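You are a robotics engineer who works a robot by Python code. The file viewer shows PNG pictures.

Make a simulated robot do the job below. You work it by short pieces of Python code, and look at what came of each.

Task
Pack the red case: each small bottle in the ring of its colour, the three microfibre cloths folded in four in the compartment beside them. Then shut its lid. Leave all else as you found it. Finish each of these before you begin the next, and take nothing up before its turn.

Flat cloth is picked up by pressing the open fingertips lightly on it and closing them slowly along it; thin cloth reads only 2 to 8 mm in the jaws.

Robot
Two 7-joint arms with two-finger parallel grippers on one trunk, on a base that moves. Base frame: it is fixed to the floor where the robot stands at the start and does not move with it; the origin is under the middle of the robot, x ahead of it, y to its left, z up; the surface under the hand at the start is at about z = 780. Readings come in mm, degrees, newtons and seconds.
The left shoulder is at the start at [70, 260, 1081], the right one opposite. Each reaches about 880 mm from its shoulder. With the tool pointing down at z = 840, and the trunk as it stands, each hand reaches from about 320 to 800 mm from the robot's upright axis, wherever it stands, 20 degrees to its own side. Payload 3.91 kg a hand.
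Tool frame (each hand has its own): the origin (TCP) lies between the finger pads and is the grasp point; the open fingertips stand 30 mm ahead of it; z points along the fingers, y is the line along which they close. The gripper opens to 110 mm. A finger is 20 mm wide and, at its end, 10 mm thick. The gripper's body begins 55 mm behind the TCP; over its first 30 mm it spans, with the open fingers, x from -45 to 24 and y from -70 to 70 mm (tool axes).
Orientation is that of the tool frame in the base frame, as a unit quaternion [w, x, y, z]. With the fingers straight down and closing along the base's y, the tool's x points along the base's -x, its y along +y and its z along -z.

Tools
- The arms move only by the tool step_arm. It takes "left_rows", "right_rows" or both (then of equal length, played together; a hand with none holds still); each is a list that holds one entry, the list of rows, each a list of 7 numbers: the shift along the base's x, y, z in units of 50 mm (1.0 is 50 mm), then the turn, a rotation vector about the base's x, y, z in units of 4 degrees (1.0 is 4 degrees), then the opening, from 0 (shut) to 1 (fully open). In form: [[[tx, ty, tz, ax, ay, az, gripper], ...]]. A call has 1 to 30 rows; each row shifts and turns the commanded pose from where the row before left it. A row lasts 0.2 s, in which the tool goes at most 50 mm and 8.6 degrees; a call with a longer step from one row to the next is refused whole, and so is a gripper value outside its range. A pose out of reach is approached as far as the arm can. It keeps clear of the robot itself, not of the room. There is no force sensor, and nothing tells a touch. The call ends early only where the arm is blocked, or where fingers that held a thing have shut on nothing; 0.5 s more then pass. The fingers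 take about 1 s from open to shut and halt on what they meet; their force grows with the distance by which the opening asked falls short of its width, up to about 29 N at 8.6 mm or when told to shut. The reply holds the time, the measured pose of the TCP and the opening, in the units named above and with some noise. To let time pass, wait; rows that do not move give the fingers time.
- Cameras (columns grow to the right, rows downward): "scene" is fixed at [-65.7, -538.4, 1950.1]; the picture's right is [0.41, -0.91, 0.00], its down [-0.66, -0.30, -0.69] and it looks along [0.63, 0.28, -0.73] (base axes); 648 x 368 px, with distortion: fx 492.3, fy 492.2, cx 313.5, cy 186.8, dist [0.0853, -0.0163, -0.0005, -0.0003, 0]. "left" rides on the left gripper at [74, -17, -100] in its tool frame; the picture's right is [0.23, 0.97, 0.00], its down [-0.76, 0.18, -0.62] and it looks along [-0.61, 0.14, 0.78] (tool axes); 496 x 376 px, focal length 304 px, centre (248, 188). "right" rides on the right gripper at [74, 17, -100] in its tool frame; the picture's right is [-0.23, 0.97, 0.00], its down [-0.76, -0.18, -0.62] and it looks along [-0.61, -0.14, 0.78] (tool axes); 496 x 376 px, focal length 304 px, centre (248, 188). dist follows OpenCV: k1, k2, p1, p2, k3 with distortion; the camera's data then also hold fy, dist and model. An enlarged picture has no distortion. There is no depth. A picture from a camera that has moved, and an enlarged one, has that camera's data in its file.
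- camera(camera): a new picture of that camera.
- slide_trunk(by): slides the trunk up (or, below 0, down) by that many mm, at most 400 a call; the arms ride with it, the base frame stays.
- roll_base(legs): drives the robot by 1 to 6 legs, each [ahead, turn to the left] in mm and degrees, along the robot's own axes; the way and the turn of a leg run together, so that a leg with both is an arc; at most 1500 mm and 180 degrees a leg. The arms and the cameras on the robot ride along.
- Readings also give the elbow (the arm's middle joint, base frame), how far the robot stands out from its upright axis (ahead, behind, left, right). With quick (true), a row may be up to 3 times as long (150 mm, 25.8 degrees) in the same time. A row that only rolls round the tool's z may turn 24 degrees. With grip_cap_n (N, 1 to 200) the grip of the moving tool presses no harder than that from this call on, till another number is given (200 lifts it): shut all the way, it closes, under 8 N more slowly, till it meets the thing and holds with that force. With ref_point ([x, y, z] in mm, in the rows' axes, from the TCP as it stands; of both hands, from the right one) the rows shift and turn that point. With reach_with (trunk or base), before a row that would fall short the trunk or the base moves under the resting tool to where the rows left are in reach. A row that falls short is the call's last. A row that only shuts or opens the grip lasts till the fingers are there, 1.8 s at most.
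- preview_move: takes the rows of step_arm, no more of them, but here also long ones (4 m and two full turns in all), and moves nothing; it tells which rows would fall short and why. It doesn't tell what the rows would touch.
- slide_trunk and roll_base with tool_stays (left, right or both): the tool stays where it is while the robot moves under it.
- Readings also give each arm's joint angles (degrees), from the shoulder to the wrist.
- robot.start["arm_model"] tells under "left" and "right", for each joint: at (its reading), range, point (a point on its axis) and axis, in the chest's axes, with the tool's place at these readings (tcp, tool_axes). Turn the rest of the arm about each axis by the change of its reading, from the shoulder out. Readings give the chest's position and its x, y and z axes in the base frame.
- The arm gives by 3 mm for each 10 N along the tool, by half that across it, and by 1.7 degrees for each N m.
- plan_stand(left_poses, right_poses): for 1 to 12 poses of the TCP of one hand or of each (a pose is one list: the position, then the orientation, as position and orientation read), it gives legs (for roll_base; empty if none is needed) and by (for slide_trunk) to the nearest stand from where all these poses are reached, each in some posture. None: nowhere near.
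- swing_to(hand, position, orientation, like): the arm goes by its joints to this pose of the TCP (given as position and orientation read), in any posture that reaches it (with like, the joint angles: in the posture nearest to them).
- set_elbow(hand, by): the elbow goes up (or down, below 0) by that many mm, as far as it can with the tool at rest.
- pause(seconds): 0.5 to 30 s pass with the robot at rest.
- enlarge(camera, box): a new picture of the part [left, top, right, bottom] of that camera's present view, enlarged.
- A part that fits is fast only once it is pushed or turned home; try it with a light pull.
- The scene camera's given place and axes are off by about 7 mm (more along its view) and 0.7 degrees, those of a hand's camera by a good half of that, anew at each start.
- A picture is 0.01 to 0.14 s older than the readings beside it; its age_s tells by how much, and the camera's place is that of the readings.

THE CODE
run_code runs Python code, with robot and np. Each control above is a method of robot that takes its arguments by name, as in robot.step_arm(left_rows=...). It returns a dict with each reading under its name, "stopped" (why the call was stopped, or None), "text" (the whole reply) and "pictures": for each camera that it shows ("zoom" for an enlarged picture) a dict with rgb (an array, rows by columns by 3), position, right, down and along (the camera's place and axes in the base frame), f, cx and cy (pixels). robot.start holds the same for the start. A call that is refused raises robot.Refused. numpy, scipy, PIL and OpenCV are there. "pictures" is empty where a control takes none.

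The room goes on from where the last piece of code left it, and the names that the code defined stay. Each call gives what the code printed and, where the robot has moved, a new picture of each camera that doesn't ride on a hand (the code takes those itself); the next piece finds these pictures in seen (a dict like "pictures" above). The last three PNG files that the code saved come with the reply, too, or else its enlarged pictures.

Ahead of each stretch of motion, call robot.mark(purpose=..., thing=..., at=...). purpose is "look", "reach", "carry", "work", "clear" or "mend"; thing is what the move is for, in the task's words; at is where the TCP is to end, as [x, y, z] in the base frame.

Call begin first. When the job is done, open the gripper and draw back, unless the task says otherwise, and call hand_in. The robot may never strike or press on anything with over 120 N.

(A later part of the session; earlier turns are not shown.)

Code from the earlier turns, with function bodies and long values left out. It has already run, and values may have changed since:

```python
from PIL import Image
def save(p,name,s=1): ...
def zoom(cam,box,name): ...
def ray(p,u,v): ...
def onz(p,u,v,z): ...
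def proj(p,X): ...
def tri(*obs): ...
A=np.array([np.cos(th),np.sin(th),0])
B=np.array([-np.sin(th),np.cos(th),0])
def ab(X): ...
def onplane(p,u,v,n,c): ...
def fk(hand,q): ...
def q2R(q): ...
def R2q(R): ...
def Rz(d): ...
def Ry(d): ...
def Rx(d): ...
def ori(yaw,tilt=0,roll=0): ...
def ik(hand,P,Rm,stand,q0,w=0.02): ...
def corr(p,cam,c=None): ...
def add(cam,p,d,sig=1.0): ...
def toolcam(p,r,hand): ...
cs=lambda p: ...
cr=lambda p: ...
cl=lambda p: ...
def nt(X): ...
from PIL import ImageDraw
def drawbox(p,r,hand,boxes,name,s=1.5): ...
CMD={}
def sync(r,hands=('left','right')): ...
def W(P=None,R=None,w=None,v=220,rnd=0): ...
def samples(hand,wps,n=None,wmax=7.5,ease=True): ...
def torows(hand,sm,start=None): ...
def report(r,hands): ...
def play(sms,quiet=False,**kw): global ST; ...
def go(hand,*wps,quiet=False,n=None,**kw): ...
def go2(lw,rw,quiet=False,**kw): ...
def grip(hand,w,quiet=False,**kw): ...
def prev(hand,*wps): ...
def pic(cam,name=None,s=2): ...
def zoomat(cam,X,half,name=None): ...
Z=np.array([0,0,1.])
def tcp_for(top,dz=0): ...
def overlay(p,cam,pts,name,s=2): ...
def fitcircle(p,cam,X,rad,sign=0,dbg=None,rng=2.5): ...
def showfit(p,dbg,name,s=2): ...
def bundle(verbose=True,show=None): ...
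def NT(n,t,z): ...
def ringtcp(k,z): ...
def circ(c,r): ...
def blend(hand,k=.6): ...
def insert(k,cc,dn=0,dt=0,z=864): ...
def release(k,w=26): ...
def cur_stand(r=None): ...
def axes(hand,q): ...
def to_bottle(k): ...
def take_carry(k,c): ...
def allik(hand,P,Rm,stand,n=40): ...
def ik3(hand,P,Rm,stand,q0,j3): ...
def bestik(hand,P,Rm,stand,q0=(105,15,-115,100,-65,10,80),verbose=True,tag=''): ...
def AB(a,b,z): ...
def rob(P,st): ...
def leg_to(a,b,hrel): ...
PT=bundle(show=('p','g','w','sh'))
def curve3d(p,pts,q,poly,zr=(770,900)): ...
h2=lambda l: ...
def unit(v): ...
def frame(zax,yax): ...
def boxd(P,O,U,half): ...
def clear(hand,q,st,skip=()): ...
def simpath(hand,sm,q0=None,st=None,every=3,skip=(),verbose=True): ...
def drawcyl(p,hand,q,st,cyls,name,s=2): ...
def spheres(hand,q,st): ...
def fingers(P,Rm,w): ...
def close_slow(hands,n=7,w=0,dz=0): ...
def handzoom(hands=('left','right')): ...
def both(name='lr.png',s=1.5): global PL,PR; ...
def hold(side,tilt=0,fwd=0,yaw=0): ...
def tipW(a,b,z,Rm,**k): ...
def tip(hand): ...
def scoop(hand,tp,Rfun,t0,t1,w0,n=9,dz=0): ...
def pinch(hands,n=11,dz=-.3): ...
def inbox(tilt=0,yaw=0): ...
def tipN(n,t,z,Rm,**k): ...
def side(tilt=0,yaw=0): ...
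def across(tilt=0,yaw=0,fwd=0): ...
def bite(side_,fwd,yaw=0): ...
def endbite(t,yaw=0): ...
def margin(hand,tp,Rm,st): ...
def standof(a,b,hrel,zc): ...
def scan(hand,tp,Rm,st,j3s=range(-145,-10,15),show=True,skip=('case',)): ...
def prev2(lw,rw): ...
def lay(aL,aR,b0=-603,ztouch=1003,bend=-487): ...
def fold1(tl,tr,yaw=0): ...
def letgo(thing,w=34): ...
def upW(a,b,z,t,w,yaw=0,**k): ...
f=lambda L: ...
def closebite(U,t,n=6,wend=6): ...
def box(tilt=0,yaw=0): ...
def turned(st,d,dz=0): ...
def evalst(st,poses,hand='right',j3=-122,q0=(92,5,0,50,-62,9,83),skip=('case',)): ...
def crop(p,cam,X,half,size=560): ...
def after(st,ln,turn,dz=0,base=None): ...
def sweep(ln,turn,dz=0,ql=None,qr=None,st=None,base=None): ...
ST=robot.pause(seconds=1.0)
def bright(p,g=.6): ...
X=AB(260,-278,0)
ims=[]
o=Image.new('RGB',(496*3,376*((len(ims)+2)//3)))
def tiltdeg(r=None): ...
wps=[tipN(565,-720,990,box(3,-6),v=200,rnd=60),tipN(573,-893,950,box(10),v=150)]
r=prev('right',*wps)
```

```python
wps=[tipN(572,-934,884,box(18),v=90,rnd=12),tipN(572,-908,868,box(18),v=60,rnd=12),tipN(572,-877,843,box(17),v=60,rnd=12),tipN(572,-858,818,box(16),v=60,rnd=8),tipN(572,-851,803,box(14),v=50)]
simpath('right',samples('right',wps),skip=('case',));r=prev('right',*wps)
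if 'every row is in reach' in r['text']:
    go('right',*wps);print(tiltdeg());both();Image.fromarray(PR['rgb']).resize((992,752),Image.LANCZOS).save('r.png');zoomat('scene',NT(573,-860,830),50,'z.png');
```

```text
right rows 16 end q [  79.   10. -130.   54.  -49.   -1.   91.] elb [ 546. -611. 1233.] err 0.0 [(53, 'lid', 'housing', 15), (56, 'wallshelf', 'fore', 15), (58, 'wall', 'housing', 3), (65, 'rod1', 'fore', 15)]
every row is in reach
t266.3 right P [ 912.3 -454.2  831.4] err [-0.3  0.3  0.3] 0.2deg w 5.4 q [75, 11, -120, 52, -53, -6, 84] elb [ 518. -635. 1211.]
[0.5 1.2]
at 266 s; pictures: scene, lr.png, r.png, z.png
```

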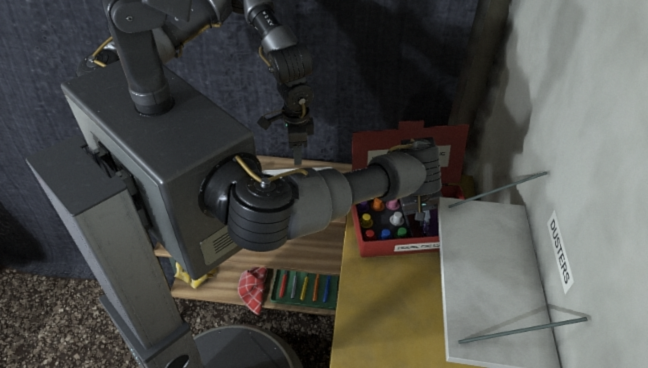

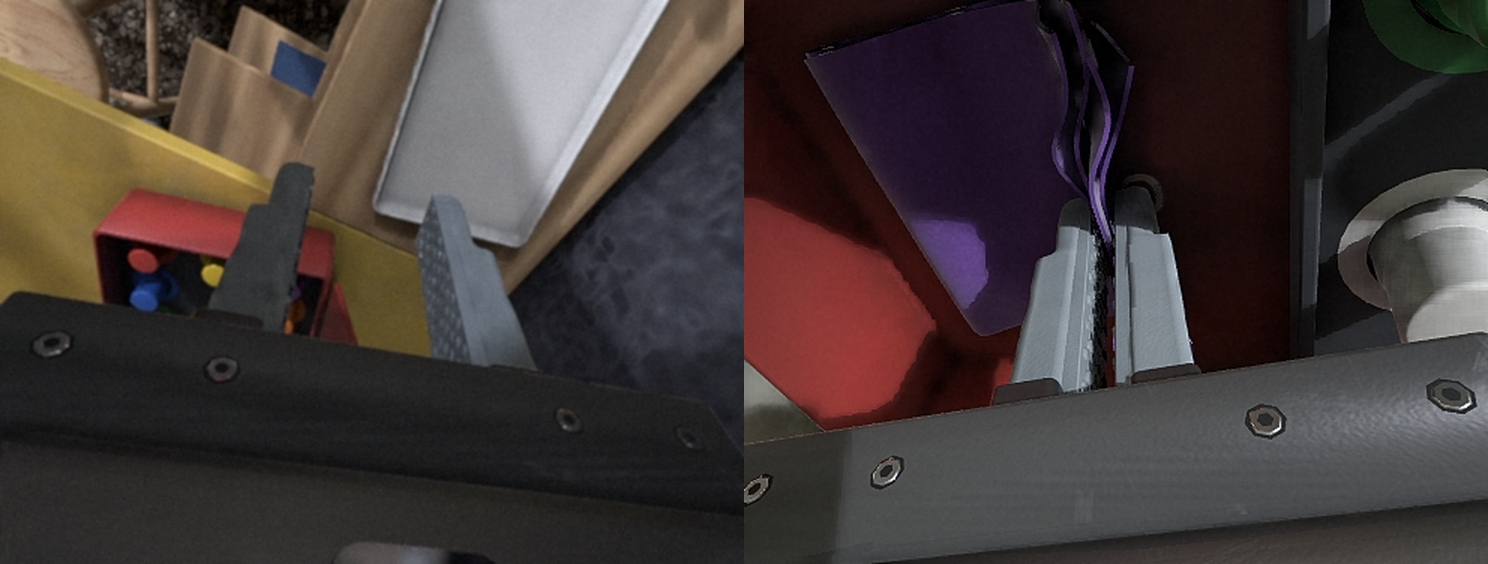

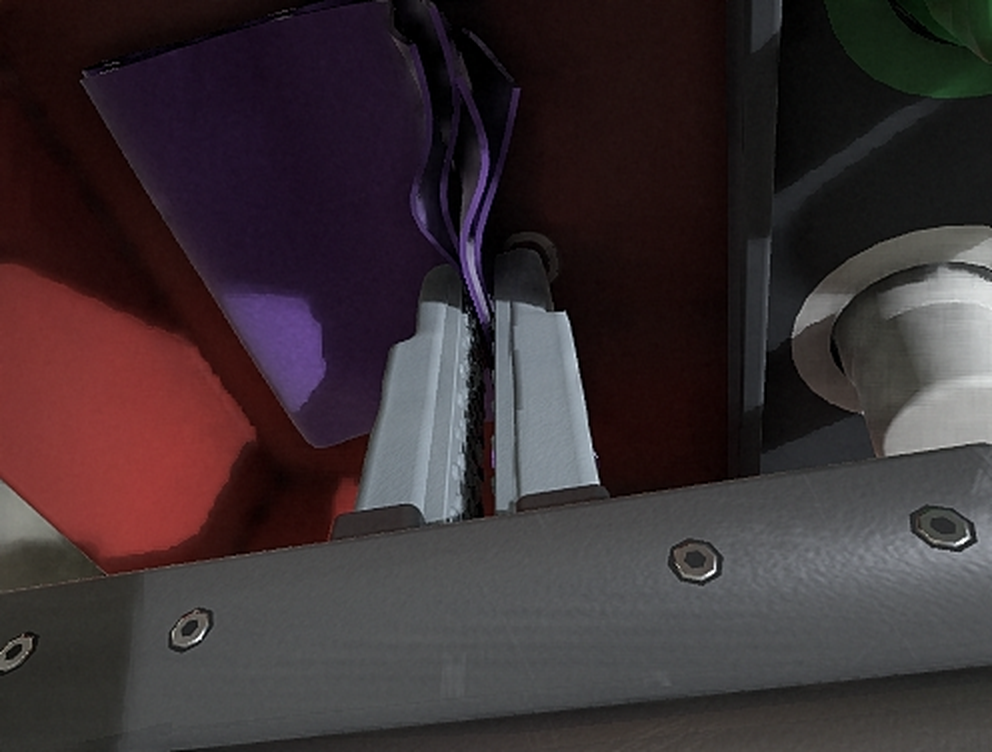

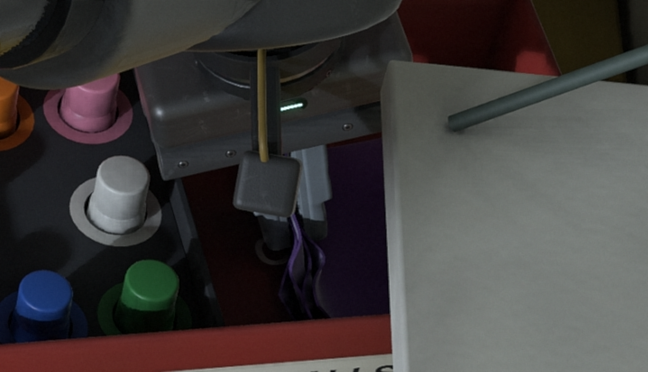

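```python
for u,v in [(82,78),(315,447)]: print('spine',nt(onz(cr(PR),u/2,v/2,792)).round())
w1=tipN(572,-845,803,box(10),w=24,v=20);w2=tipN(572,-840,848,box(6),w=24,v=80)
robot.mark(purpose='clear',thing='purple microfibre cloth',at=w2['P'].tolist())
go('right',w1,n=3,quiet=True);go('right',w2);print(tiltdeg());both();bright(PR,.7).resize((992,752),Image.LANCZOS).save('r.png');z=zoomat('scene',NT(573,-860,830),50);bright(z,.7).save('z.png')
```

```text
spine [ 511. -942.  792.]
spine [ 639. -938.  792.]
t268.5 right P [ 908.7 -447.3  876.4] err [-0.5  1.1 -0.4] 0.3deg w 24.4 q [80, 14, -116, 54, -60, 2, 82] elb [ 513. -650. 1241.]
[0.5 1.2]
at 269 s; pictures: scene, lr.png, r.png, z.png
```

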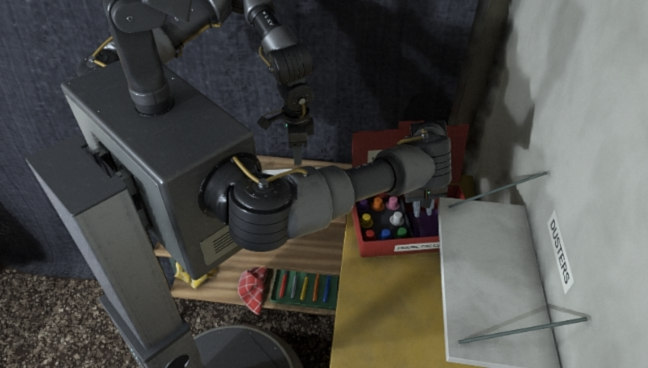

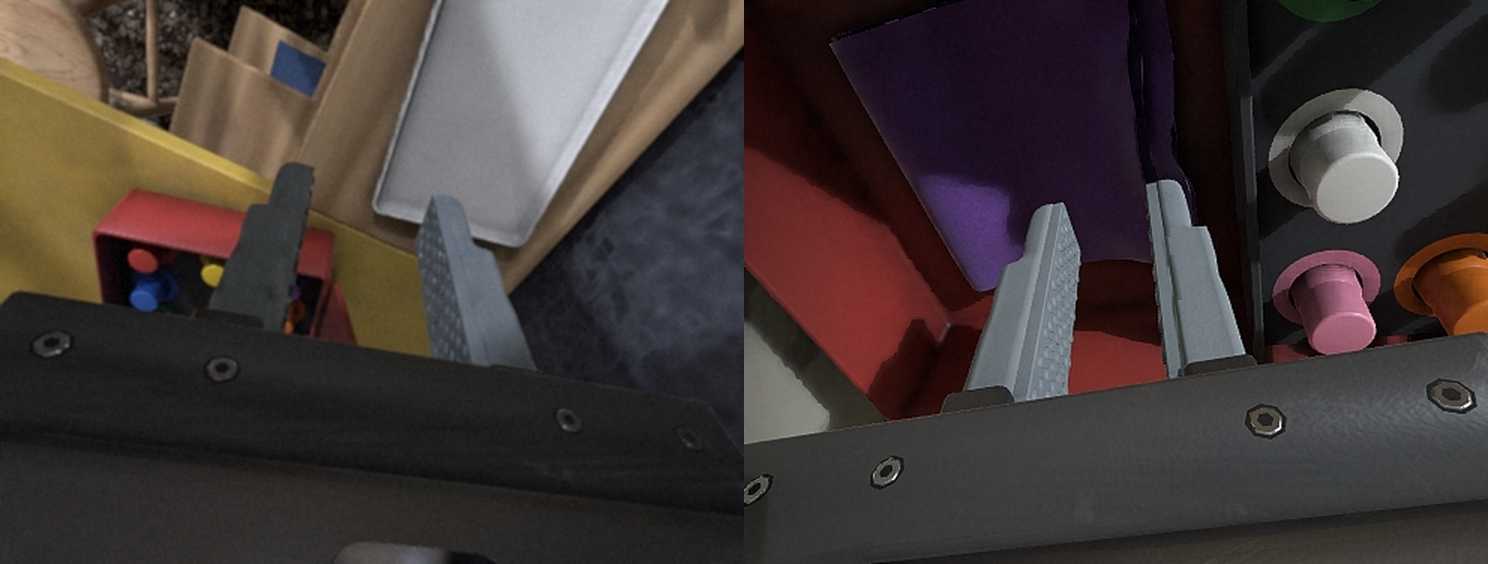

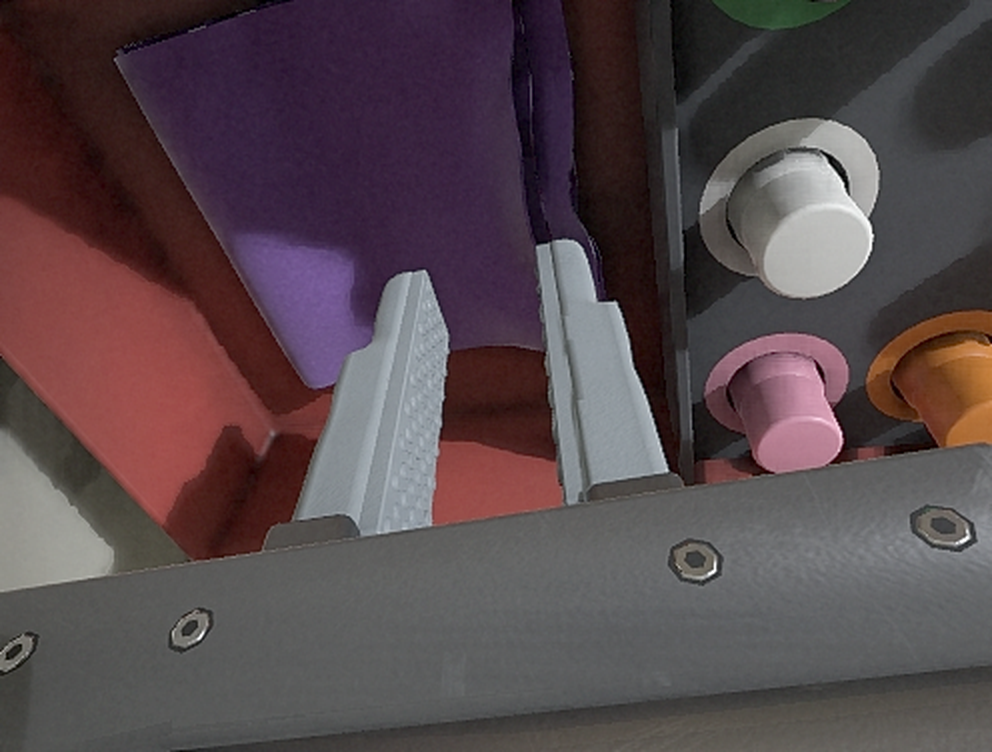

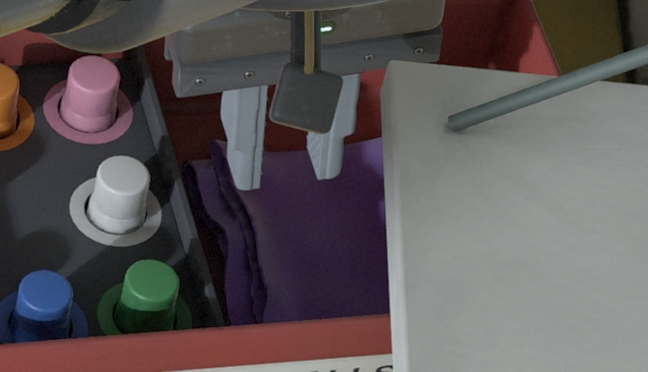

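```python
RIN=lambda yaw=0,tilt=0: Rz(yaw)@hold('right',tilt)@Rz(180)   # right hand, camera on the inner side
for (a_,b_,h) in [(343,-106,-5),(343,-106,5),(330,-100,0),(360,-115,0),(360,-115,10)]:
    st=standof(a_,b_,h,1322);print(a_,b_,h)
    for hand,tp,Rm,q0 in [('right',AB(787,-16,781),RIN(),(100,0,0,100,-55,0,50)),('right',AB(657,-20,795),RIN(),(100,-10,0,100,-55,0,70)),('left',AB(868,10,781),hold('left'),(100,10,0,100,-55,0,30)),('left',AB(868,10,1060),hold('left'),(120,10,0,100,-65,0,30))]:
        o=[]
        for j3 in (-125,-110):
            q,e,m,pts=ik3(hand,tp-29*Rm[:,2],Rm,st,np.array(q0,float),j3);o.append((q.round().astype(int).tolist(),round(e),round(m),clear(hand,q,st,('shelf',))[0]))
        print('  ',hand,ab(tp).round(),*o)
```

```text
343 -106 -5
   right [787. -16. 781.] ([70, -27, -125, 49, -59, 2, -13], 0, -4, (117, 'back', 'cam')) ([64, -25, -110, 44, -67, -10, -24], 0, -2, (117, 'back', 'cam'))
   right [657. -20. 795.] ([73, -25, -125, 82, -61, -12, 14], 0, -2, (230, 'back', 'elbow')) ([62, -20, -110, 79, -75, -23, 5], 0, 3, (227, 'lid', 'elbow'))
   left [868.  10. 781.] ([78, 13, -125, 79, -51, -5, -18], 0, 22, (36, 'back', 'cam')) ([71, 17, -110, 76, -61, -12, -25], 0, 23, (36, 'back', 'cam'))
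   left [ 868.   10. 1060.] ([115, 18, -125, 106, -58, 16, 0], 0, 22, (36, 'back', 'cam')) ([107, 21, -110, 104, -73, 12, -4], 0, 11, (36, 'back', 'cam'))
343 -106 5
   right [787. -16. 781.] ([74, -15, -125, 66, -56, -2, 0], 0, 8, (117, 'back', 'cam')) ([68, -11, -110, 63, -66, -13, -10], 0, 12, (117, 'back', 'cam'))
   right [657. -20. 795.] ([74, -17, -125, 91, -60, -16, 24], 0, 6, (188, 'back', 'elbow')) ([64, -12, -110, 88, -75, -25, 16], 0, 9, (194, 'back', 'elbow'))
   left [868.  10. 781.] ([76, -1, -125, 64, -53, 2, -25], 0, 22, (36, 'back', 'cam')) ([71, 2, -110, 61, -63, -7, -35], 0, 21, (36, 'back', 'cam'))
   left [ 868.   10. 1060.] ([114, 4, -125, 94, -55, 22, -6], 0, 22, (36, 'back', 'cam')) ([106, 7, -110, 91, -72, 15, -12], 0, 12, (36, 'back', 'cam'))
330 -100 0
   right [787. -16. 781.] ([73, -20, -125, 56, -57, 1, -8], 0, 3, (117, 'back', 'cam')) ([67, -18, -110, 52, -67, -10, -19], 0, 5, (117, 'back', 'cam'))
   right [657. -20. 795.] ([74, -20, -125, 86, -60, -13, 17], 0, 3, (217, 'back', 'elbow')) ([64, -15, -110, 83, -74, -23, 9], 0, 8, (224, 'back', 'elbow'))
   left [868.  10. 781.] ([77, 5, -125, 67, -52, 1, -23], 0, 22, (36, 'back', 'cam')) ([71, 7, -110, 64, -62, -8, -32], 0, 22, (36, 'back', 'cam'))
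   left [ 868.   10. 1060.] ([114, 9, -125, 96, -57, 20, -5], 0, 22, (36, 'back', 'cam')) ([106, 13, -110, 93, -73, 14, -10], 0, 11, (36, 'back', 'cam'))
360 -115 0
   right [787. -16. 781.] ([72, -22, -125, 61, -58, -1, -3], 0, 1, (117, 'back', 'cam')) ([66, -19, -110, 56, -68, -13, -13], 0, 4, (117, 'back', 'cam'))
   right [657. -20. 795.] ([73, -23, -125, 87, -61, -14, 21], 0, 0, (199, 'back', 'elbow')) ([62, -18, -110, 84, -76, -25, 13], 0, 5, (206, 'back', 'elbow'))
   left [868.  10. 781.] ([78, 9, -125, 77, -52, -4, -19], 0, 22, (36, 'back', 'cam')) ([71, 12, -110, 75, -62, -12, -27], 0, 22, (36, 'back', 'cam'))
   left [ 868.   10. 1060.] ([116, 12, -125, 105, -56, 17, 0], 0, 22, (36, 'back', 'cam')) ([107, 16, -110, 103, -72, 12, -5], 0, 12, (36, 'back', 'cam'))
360 -115 10
   right [787. -16. 781.] ([75, -10, -125, 75, -55, -6, 8], 0, 13, (117, 'back', 'cam')) ([68, -6, -110, 72, -67, -16, -1], 0, 17, (117, 'back', 'cam'))
   right [657. -20. 795.] ([74, -15, -125, 95, -61, -18, 31], 0, 8, (160, 'back', 'elbow')) ([63, -9, -110, 93, -76, -27, 24], 0, 8, (165, 'back', 'elbow'))
   left [868.  10. 781.] ([76, -5, -125, 62, -54, 2, -28], 0, 18, (36, 'back', 'cam')) ([70, -2, -110, 59, -64, -8, -37], 0, 20, (36, 'back', 'cam'))
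   left [ 868.   10. 1060.] ([115, -1, -125, 93, -54, 23, -6], 0, 22, (36, 'back', 'cam')) ([106, 3, -110, 90, -71, 16, -13], 0, 13, (36, 'back', 'cam'))
at 269 s; pictures: none, as the robot has not moved
```

```python
w1=tipN(565,-815,950,box(4,8),v=160,rnd=40);w2=tipN(545,-700,985,box(0,50),w=36,v=220,rnd=50);w3=tipW(640,-495,975,RIN(-55),v=200)
qr=simpath('right',samples('right',[w1,w2,w3]));print(sweep(-45,50,0,None,qr));r=prev('right',w1,w2,w3)
if 'every row is in reach' in r['text']:
    robot.mark(purpose='clear',thing='purple microfibre cloth',at=w3['P'].tolist())
    go('right',w1,w2,w3);print(tiltdeg(),sweep(-45,50));both();z=zoomat('scene',NT(573,-860,830),50);bright(z,.7).save('z.png')
```

```text
right rows 19 end q [  99.   20. -115.  118.  -66.   -3.   20.] elb [ 501. -657. 1366.] err 0.0 [(50, 'wallshelf', 'cam', 5), (66, 'rod1', 'cam', 5), (74, 'lid', 'housing', 0), (101, 'tab', 'housing', 5)]
[(33, 'back', 'elbow'), (71, 'lid', 'cam')]
every row is in reach
t273.3 right P [ 754.9 -290.2 1003.3] err [ 0.2  1.3 -0.7] 0.3deg w 36.4 q [99, 20, -117, 118, -64, -3, 20] elb [ 484. -679. 1364.]
[0.5 1.2] [(33, 'back', 'elbow'), (70, 'lid', 'cam')]
at 273 s; pictures: scene, lr.png, z.png
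```

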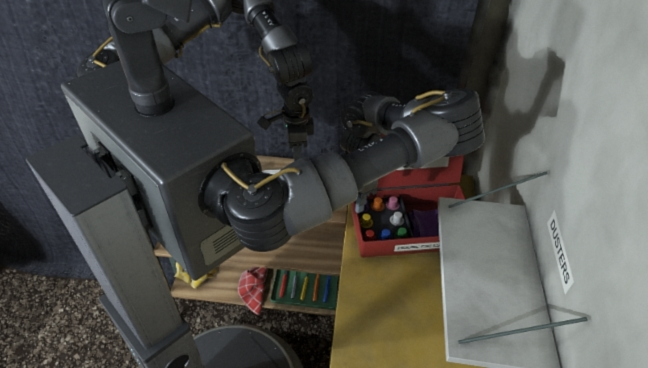

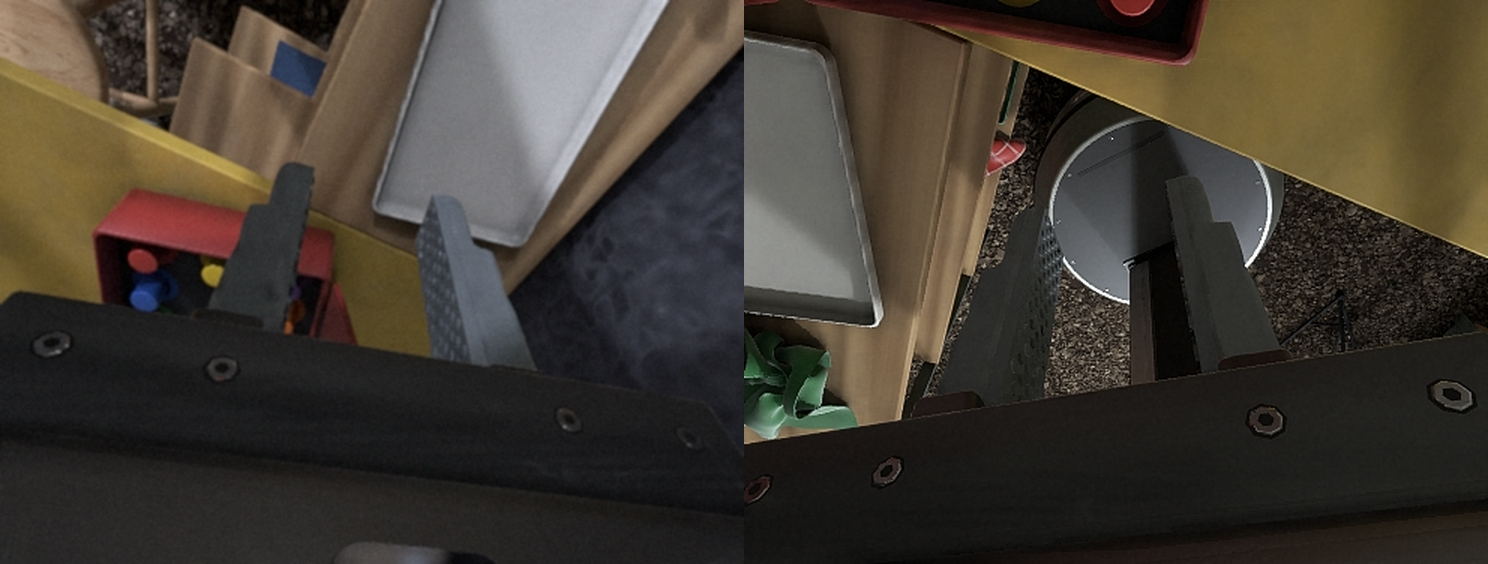

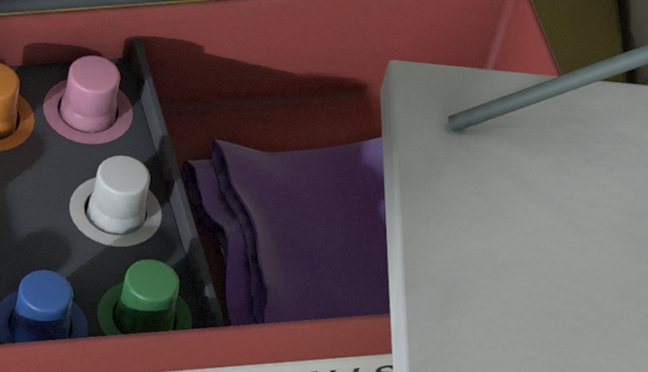

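```python
robot.mark(purpose='reach',thing='green microfibre cloth',at=AB(787,-16,810).tolist())
ST=robot.roll_base(legs=[[-45,50]]);sync(ST);print(ST['text']);print(tiltdeg(),ab(np.r_[ST['robot x, y, heading'][:2],0]));both()
```

```text
t: 276.6
left_position: [692.2, 243.7, 1048.0]
left_orientation: [-0.002, 0.082, 0.997, -0.004]
left_width: 37.2
left_joint angles: [106.2, 9.0, -113.5, 119.8, -63.8, 4.2, 162.4]
left_elbow: [620.0, 447.0, 1414.0]
right_position: [803.8, 76.3, 1001.5]
right_orientation: [-0.001, 0.995, 0.101, 0.0]
right_width: 36.4
right_joint angles: [99.5, 15.4, -116.1, 116.0, -64.9, -1.7, 23.1]
right_elbow: [902.0, -111.0, 1368.0]
trunk travel left (down, up): [-830.0, 110.0]
robot x, y, heading: [357.7, -9.5, 26.2]
stands out: [530.0, 280.0, 370.0, 400.0]
chest position: [360.1, -9.6, 1320.4]
chest axes: [[0.8945, 0.447, 0.0], [-0.447, 0.8945, 0.0006], [0.0003, -0.0005, 1.0]]
[ 0. -0.] [ 340.1 -111.3    0. ]
at 277 s; pictures: scene, lr.png
```

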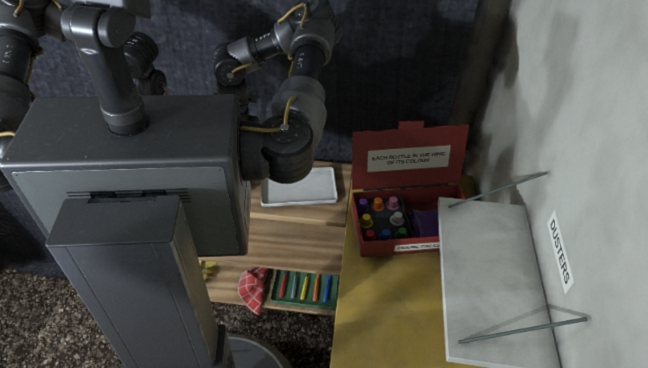

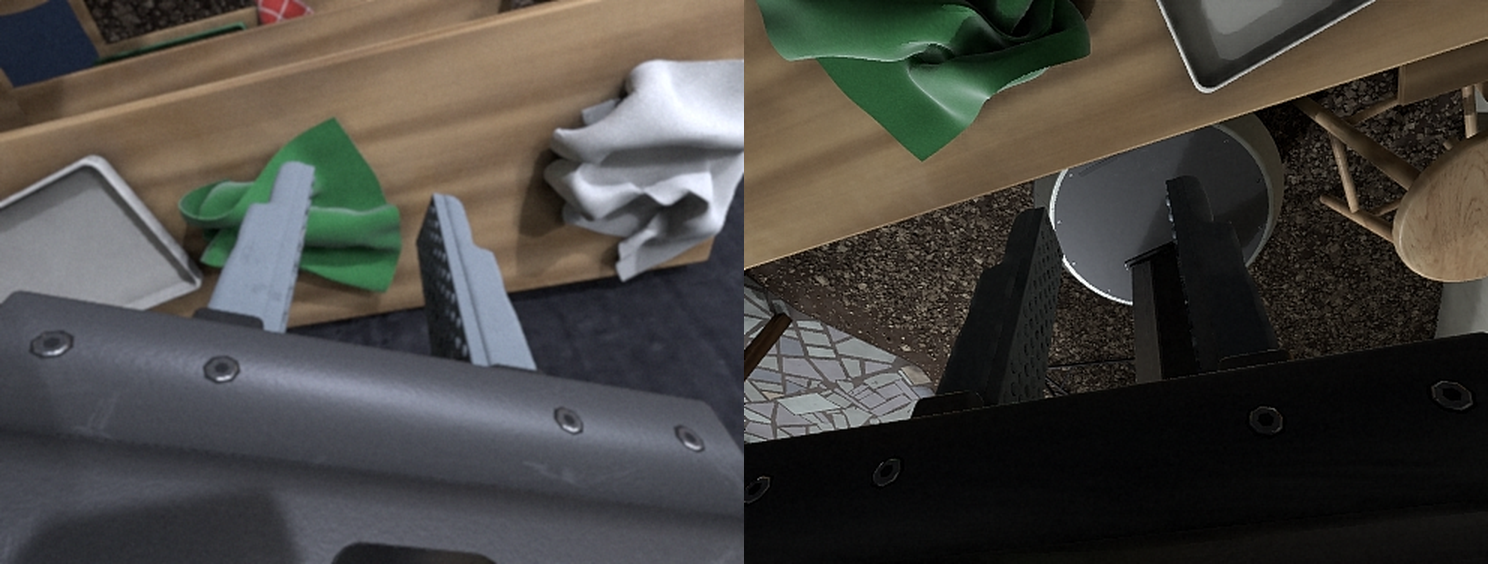

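```python
GL0,GR0=PL,PR
print(tri((cl(PL),333/1.5,118/1.5),(cr(PR),(922-744)/1.5,160/1.5)));X=tri((cl(PL),333/1.5,118/1.5),(cr(PR),(922-744)/1.5,160/1.5))[0];print(ab(X))
print('R edge',[ab(onz(cr(PR),(x-744)/1.5,y/1.5,782.5)).round(1) for x,y in [(922,160),(870,115),(825,75),(950,143),(975,122)]])
print('L edge',[ab(onz(cl(PL),x/1.5,y/1.5,782.5)).round(1) for x,y in [(333,118),(362,155),(383,195),(305,131),(283,146)]])
print('gc2',ab(onz(cl(PL),387/1.5,291/1.5,796)))
WL0=robot.enlarge(camera='left',box=[330,20,496,200])['pictures']['zoom'];Image.fromarray(WL0['rgb']).resize((WL0['rgb'].shape[1]*2,WL0['rgb'].shape[0]*2),Image.LANCZOS).save('a.png')
```

```text
(array([745.9, 217.2, 782.1]), [0.8, 0.8])
[776.9  -4.9 782.1]
R edge [array([777.6,  -4.6, 782.5]), array([816.8,  10.9, 782.5]), array([847.7,  22.4, 782.5]), array([782.4, -30.7, 782.5]), array([790. , -54.9, 782.5])]
L edge [array([776.1,  -5.3, 782.5]), array([811.4,  10.4, 782.5]), array([852. ,  20.2, 782.5]), array([781.4, -30.6, 782.5]), array([789.6, -52.4, 782.5])]
gc2 [951.4   3.8 796. ]
at 277 s; pictures: a.png
```

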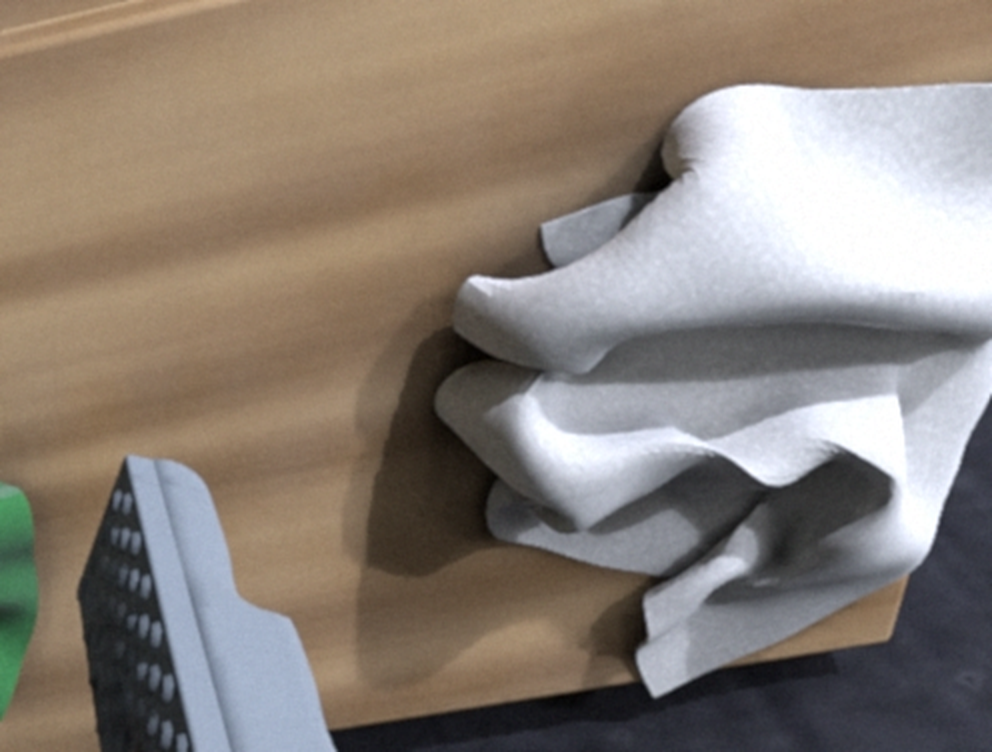

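```python
def pairclear(lw,rw):
    n=max(len(samples('left',lw)),len(samples('right',rw)));st=cur_stand();q={h:np.array(ST[h+'_joint angles'],float) for h in ('left','right')};best=(1e9,)
    for i,(a_,b_) in enumerate(zip(samples('left',lw,n),samples('right',rw,n))):
        q['left']=ik('left',a_[0],a_[1],st,q['left'],w=.05)[0];q['right']=ik('right',b_[0],b_[1],st,q['right'],w=.05)[0]
        P1_,r1,n1=spheres('left',q['left'],st);P2_,r2,n2=spheres('right',q['right'],st)
        D=np.linalg.norm(P1_[:,None]-P2_[None],axis=2)-r1[:,None]-r2[None];k=np.unravel_index(D.argmin(),D.shape)
        if D[k]<best[0]: best=(round(float(D[k])),n1[k[0]],n2[k[1]],i)
    return best
def chk(lw,rw,skip=()):
    simpath('left',samples('left',lw),skip=skip);simpath('right',samples('right',rw),skip=skip);print('pair',pairclear(lw,rw))
lw=[tipW(800,140,975,hold('left',0,0,77),w=36,v=200,rnd=50),tipW(862,150,915,hold('left'),v=150)]
rw=[tipW(791,-40,890,RIN(15),w=36,v=160,rnd=40),tipW(791,-14.2,812,RIN(20),v=110)]
chk(lw,rw)
```

```text
left rows 22 end q [ 103.    8. -144.   88.  -38.   14.  -19.] elb [ 728.  256. 1379.] err 0.0 [(42, 'back', 'cam', 21), (216, 'shelf', 'housing', 21), (455, 'lid', 'housing', 0)]
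right rows 10 end q [  81.  -10. -127.   77.  -54.   -1.  -10.] elb [ 796. -204. 1246.] err 0.0 [(111, 'back', 'cam', 2), (113, 'shelf', 'housing', 9), (264, 'lid', 'elbow', 1)]
pair (61, 'housing', 'J6', 18)
at 277 s; pictures: none, as the robot has not moved
```

```python
r=prev2(lw,rw)
go2(lw,rw);both();handzoom(('right',));print(tiltdeg())
```

```text
every row is in reach
t282.2 left P [783.5 390.4 943.9] err [ 0.3  0.4 -0.1] 0.0deg w 37.2 q [96, 14, -128, 86, -54, 8, -27] elb [ 721.  288. 1342.]
t282.2 right P [759.5 214.  843. ] err [-2.6  1.6  2. ] 0.2deg w 36.4 q [80, -9, -123, 76, -58, -3, -12] elb [ 796. -209. 1237.]
[0. 0.]
at 282 s; pictures: scene, lr.png, hz.png
```

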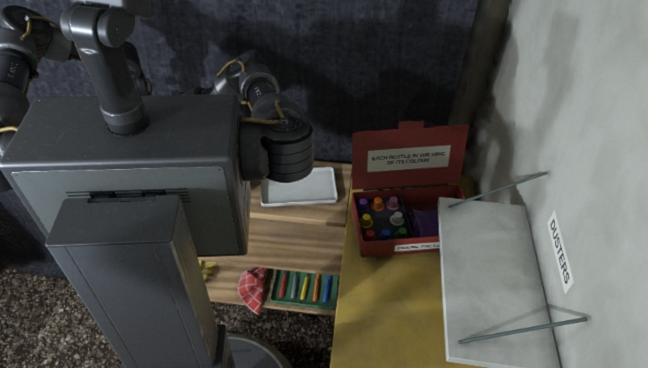

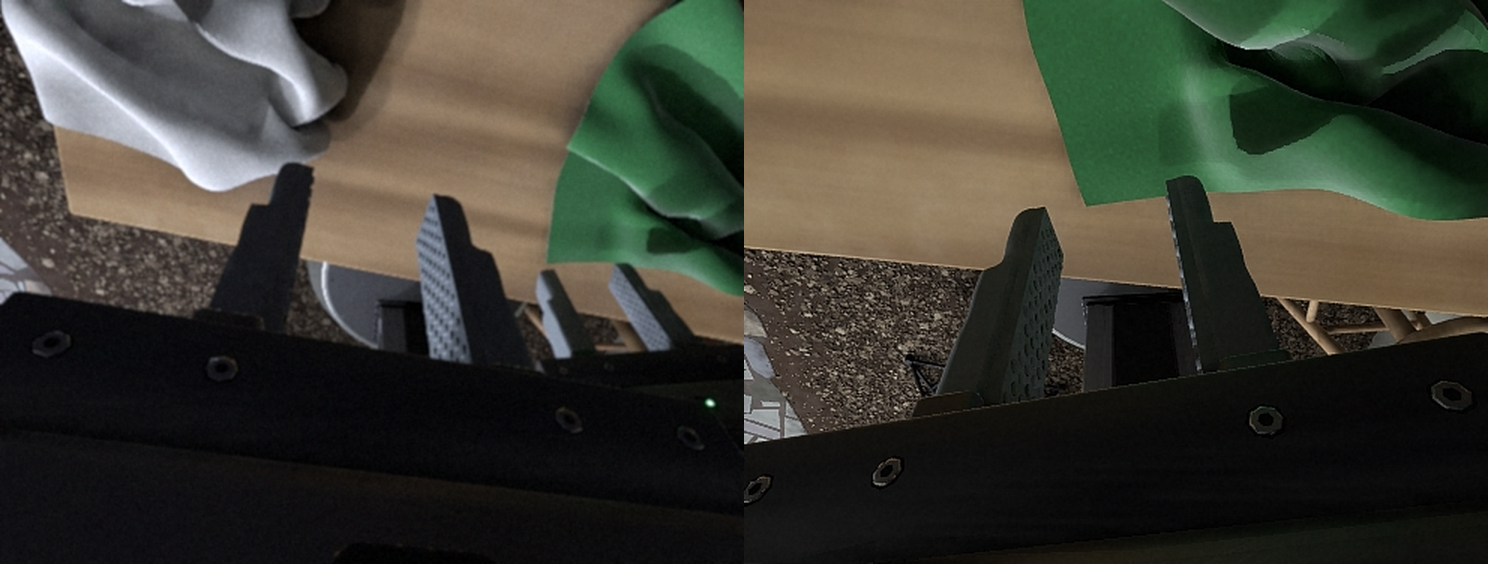

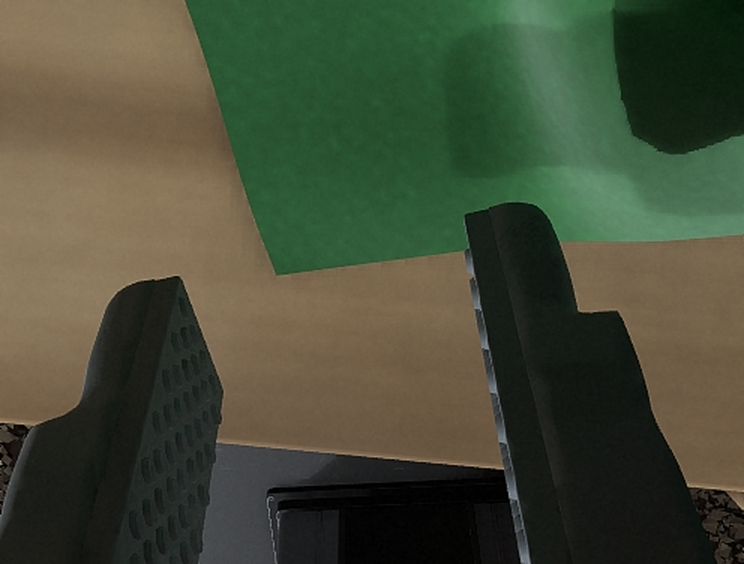

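```python
blend('right',1.);WL1=PL
X,e=tri((cl(GL0),333/1.5,118/1.5),(cr(PR),(1086-744)/1.5,205/1.5),(cr(GR0),(922-744)/1.5,160/1.5));print(ab(X),e)
c0=onz(cr(PR),(1086-744)/1.5,205/1.5,782);c1=onz(cr(PR),(1048-744)/1.5,90/1.5,782);print(ab(c0),ab(c1))
e_=unit(c1-c0);yaw=np.degrees(np.arctan2(e_@B,e_@A));n_=np.cross(e_,Z);C=ab(c0+10.5*e_+13.5*n_);print(yaw,C)
go('right',tipW(C[0],C[1],788,RIN(yaw),v=70),tipW(C[0],C[1],781.4,RIN(yaw),v=25))
handzoom(('right',))
```

```text
[776.7  -4.5 782.3] [1.0, 0.8, 0.8]
[776.2  -3.7 782. ] [817.5  12.  782. ]
20.81815078283597 [790.8 -12.6 782. ]
t283.5 right P [761.4 213.5 811.6] err [-0.1 -0.4  1.2] 0.2deg w 36.4 q [74, -9, -122, 70, -58, -5, -19] elb [ 786. -208. 1206.]
at 284 s; pictures: scene, hz.png
```

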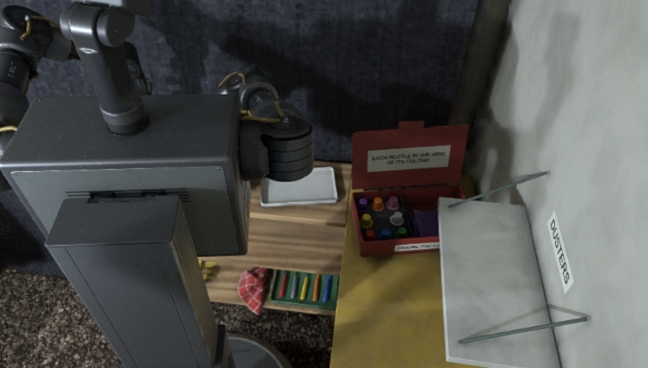

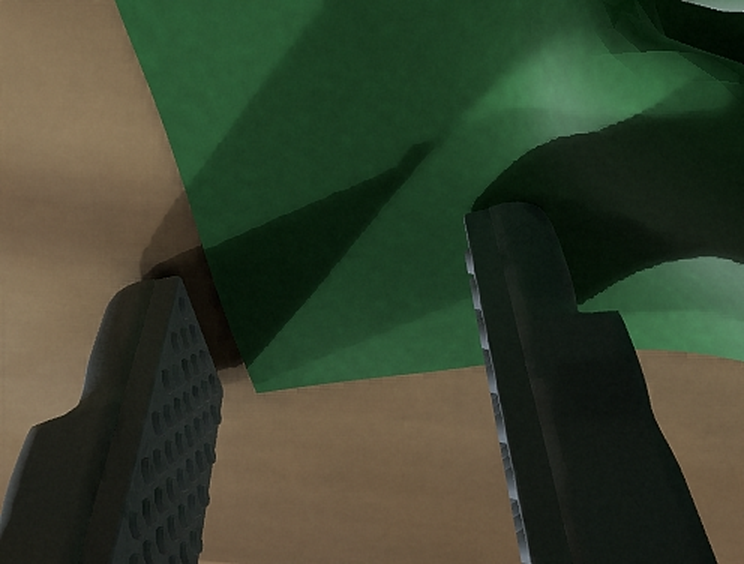

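```python
pinch(['right'],n=5,dz=0);both();handzoom(('right',))
```

```text
t286.3 right P [761.8 213.1 811.6] err [ 0.3 -0.8  1.2] 0.2deg w 2.5 q [74, -9, -122, 70, -58, -5, -19] elb [ 786. -208. 1206.]
at 286 s; pictures: scene, lr.png, hz.png
```

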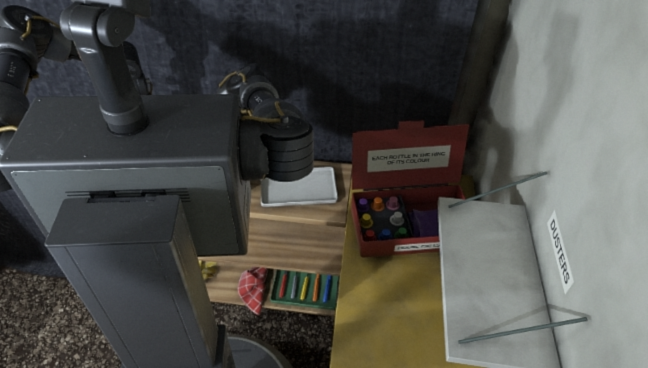

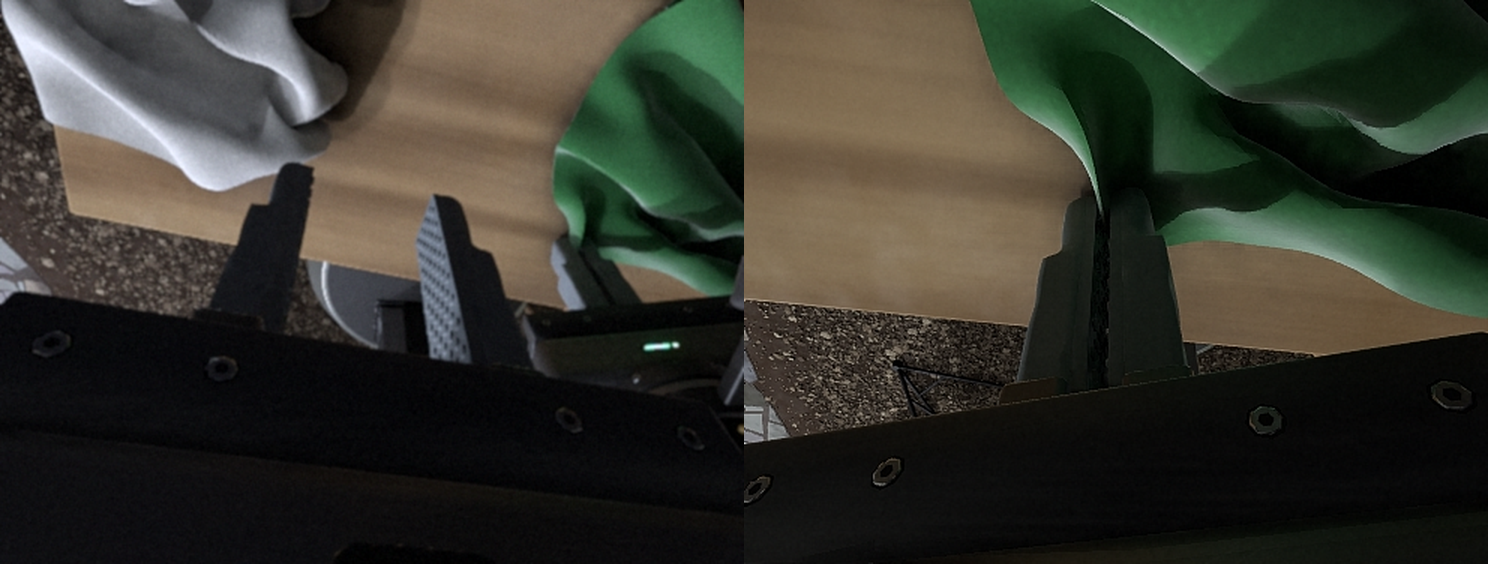

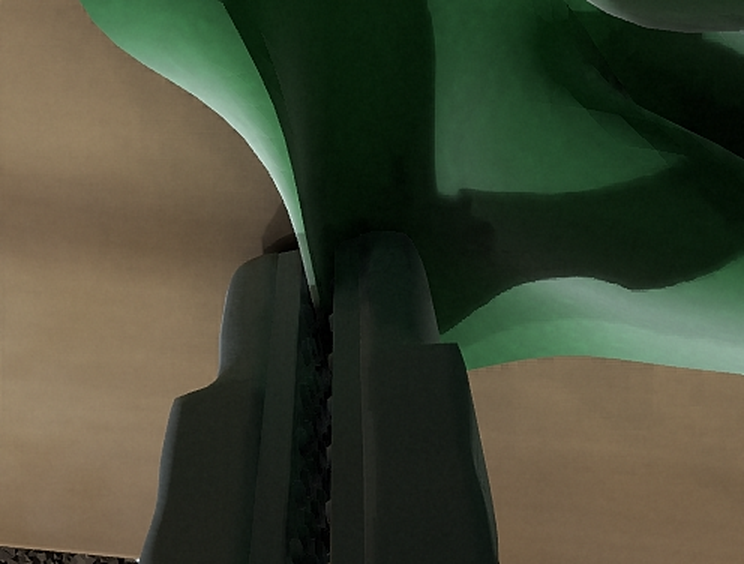

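```python
rw=[tipW(778,-15,791,RIN(17),v=60,rnd=8),tipW(660,-22,792,RIN(4),v=100)]
lw=[tipW(872,40,885,hold('left'),v=90)]
chk(lw,rw,skip=('shelf',));r=prev2(lw,rw)
robot.mark(purpose='work',thing='green microfibre cloth',at=rw[-1]['P'].tolist())
go2(lw,rw);both();print(tiltdeg())
```

```text
left rows 8 end q [  91.   -1. -126.   75.  -55.    9.  -21.] elb [ 744.  194. 1307.] err 0.0 [(32, 'back', 'cam', 7), (448, 'lid', 'housing', 7), (477, 'case', 'housing', 7)]
right rows 9 end q [  69.  -10. -118.   93.  -67.  -21.   19.] elb [ 774. -206. 1179.] err 0.0 [(116, 'back', 'cam', 0), (232, 'lid', 'elbow', 4), (346, 'tab', 'elbow', 3), (352, 'case', 'elbow', 8)]
pair (52, 'housing', 'J6', 1)
every row is in reach
t288.6 left P [824.  287.6 913.8] err [-0.2  0.1 -0.2] 0.0deg w 37.2 q [90, 0, -125, 75, -56, 8, -22] elb [ 744.  196. 1305.]
t288.6 right P [638.3 167.6 820.9] err [-0.5  0.1 -0.1] 0.5deg w 2.5 q [69, -10, -116, 92, -68, -22, 19] elb [ 773. -207. 1175.]
[0. 0.]
at 289 s; pictures: scene, lr.png
```

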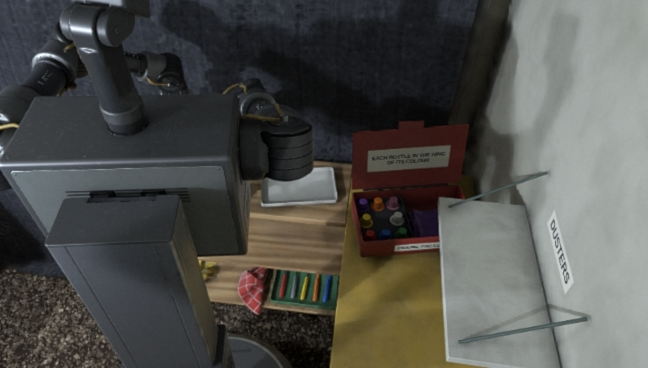

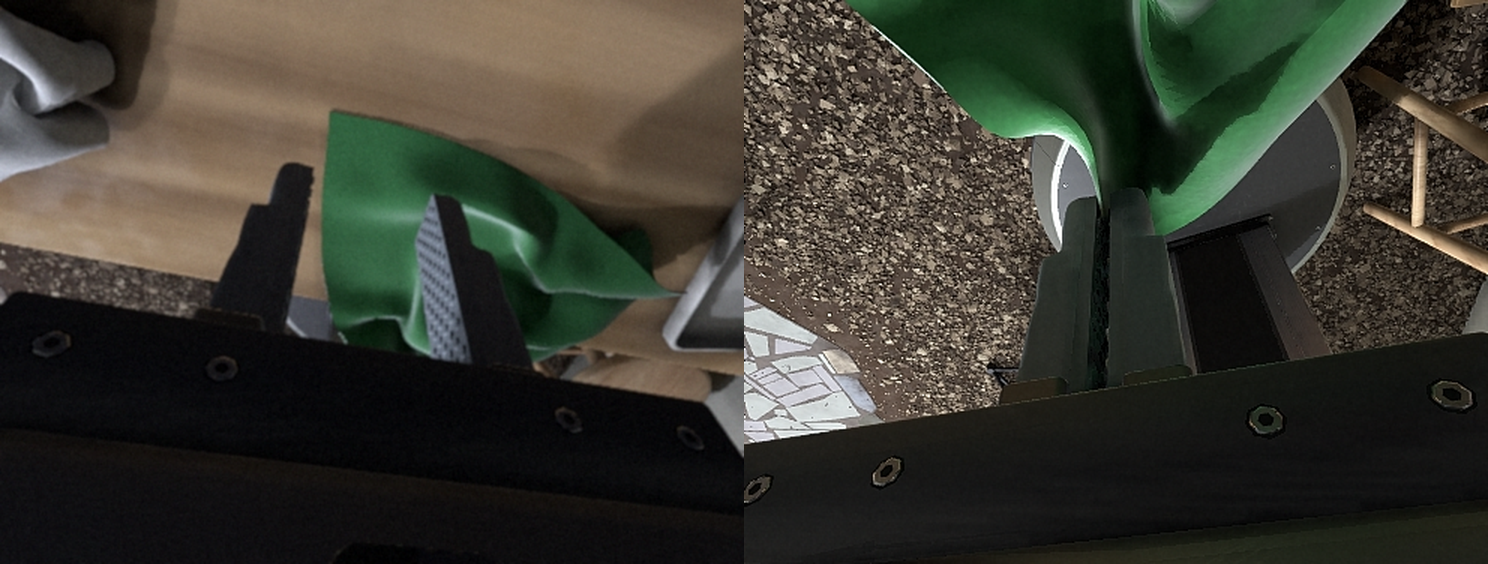

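```python
GL1=PL
for z_ in (782,790):
    print([ab(onz(cl(PL),x/1.5,y/1.5,z_)).round(1) for x,y in [(331,110),(326,160),(322,210),(380,118),(430,133)]])
c0=onz(cl(PL),331/1.5,110/1.5,785);c1=onz(cl(PL),326/1.5,160/1.5,784);e_=unit((c1-c0)*[1,1,0]);yaw=np.degrees(np.arctan2(-e_@B,-e_@A));n_=-np.cross(e_,Z);C=ab(c0+10.5*e_+13.5*n_);print(yaw,C)
w=tipW(C[0],C[1],812,hold('left',0,0,yaw),v=110);simpath('left',samples('left',[w]),skip=('shelf',))
if C[0]<884:
    robot.mark(purpose='reach',thing='green microfibre cloth',at=AB(C[0],C[1],810).tolist())
    go('left',w);both();handzoom(('left',))
```

```text
[array([865.4,  57. , 782. ]), array([838.4,  54.8, 782. ]), array([807.4,  51.8, 782. ]), array([867.3,  31.8, 782. ]), array([865.9,   4.4, 782. ])]
[array([868.,  57., 790.]), array([842. ,  54.9, 790. ]), array([812. ,  51.9, 790. ]), array([869.9,  32.6, 790. ]), array([868.5,   6.1, 790. ])]
4.541893664445369 [857.   42.7 785. ]
left rows 5 end q [  82.   -1. -128.   70.  -52.    4.  -20.] elb [ 738.  189. 1249.] err 0.0 [(34, 'back', 'cam', 0), (448, 'lid', 'housing', 0), (464, 'case', 'housing', 4)]
t290.0 left P [809.3 286.4 840.7] err [ 0.2  0.6 -0.3] 0.2deg w 37.2 q [82, -1, -127, 70, -52, 4, -20] elb [ 737.  190. 1247.]
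at 290 s; pictures: scene, lr.png, hz.png
```

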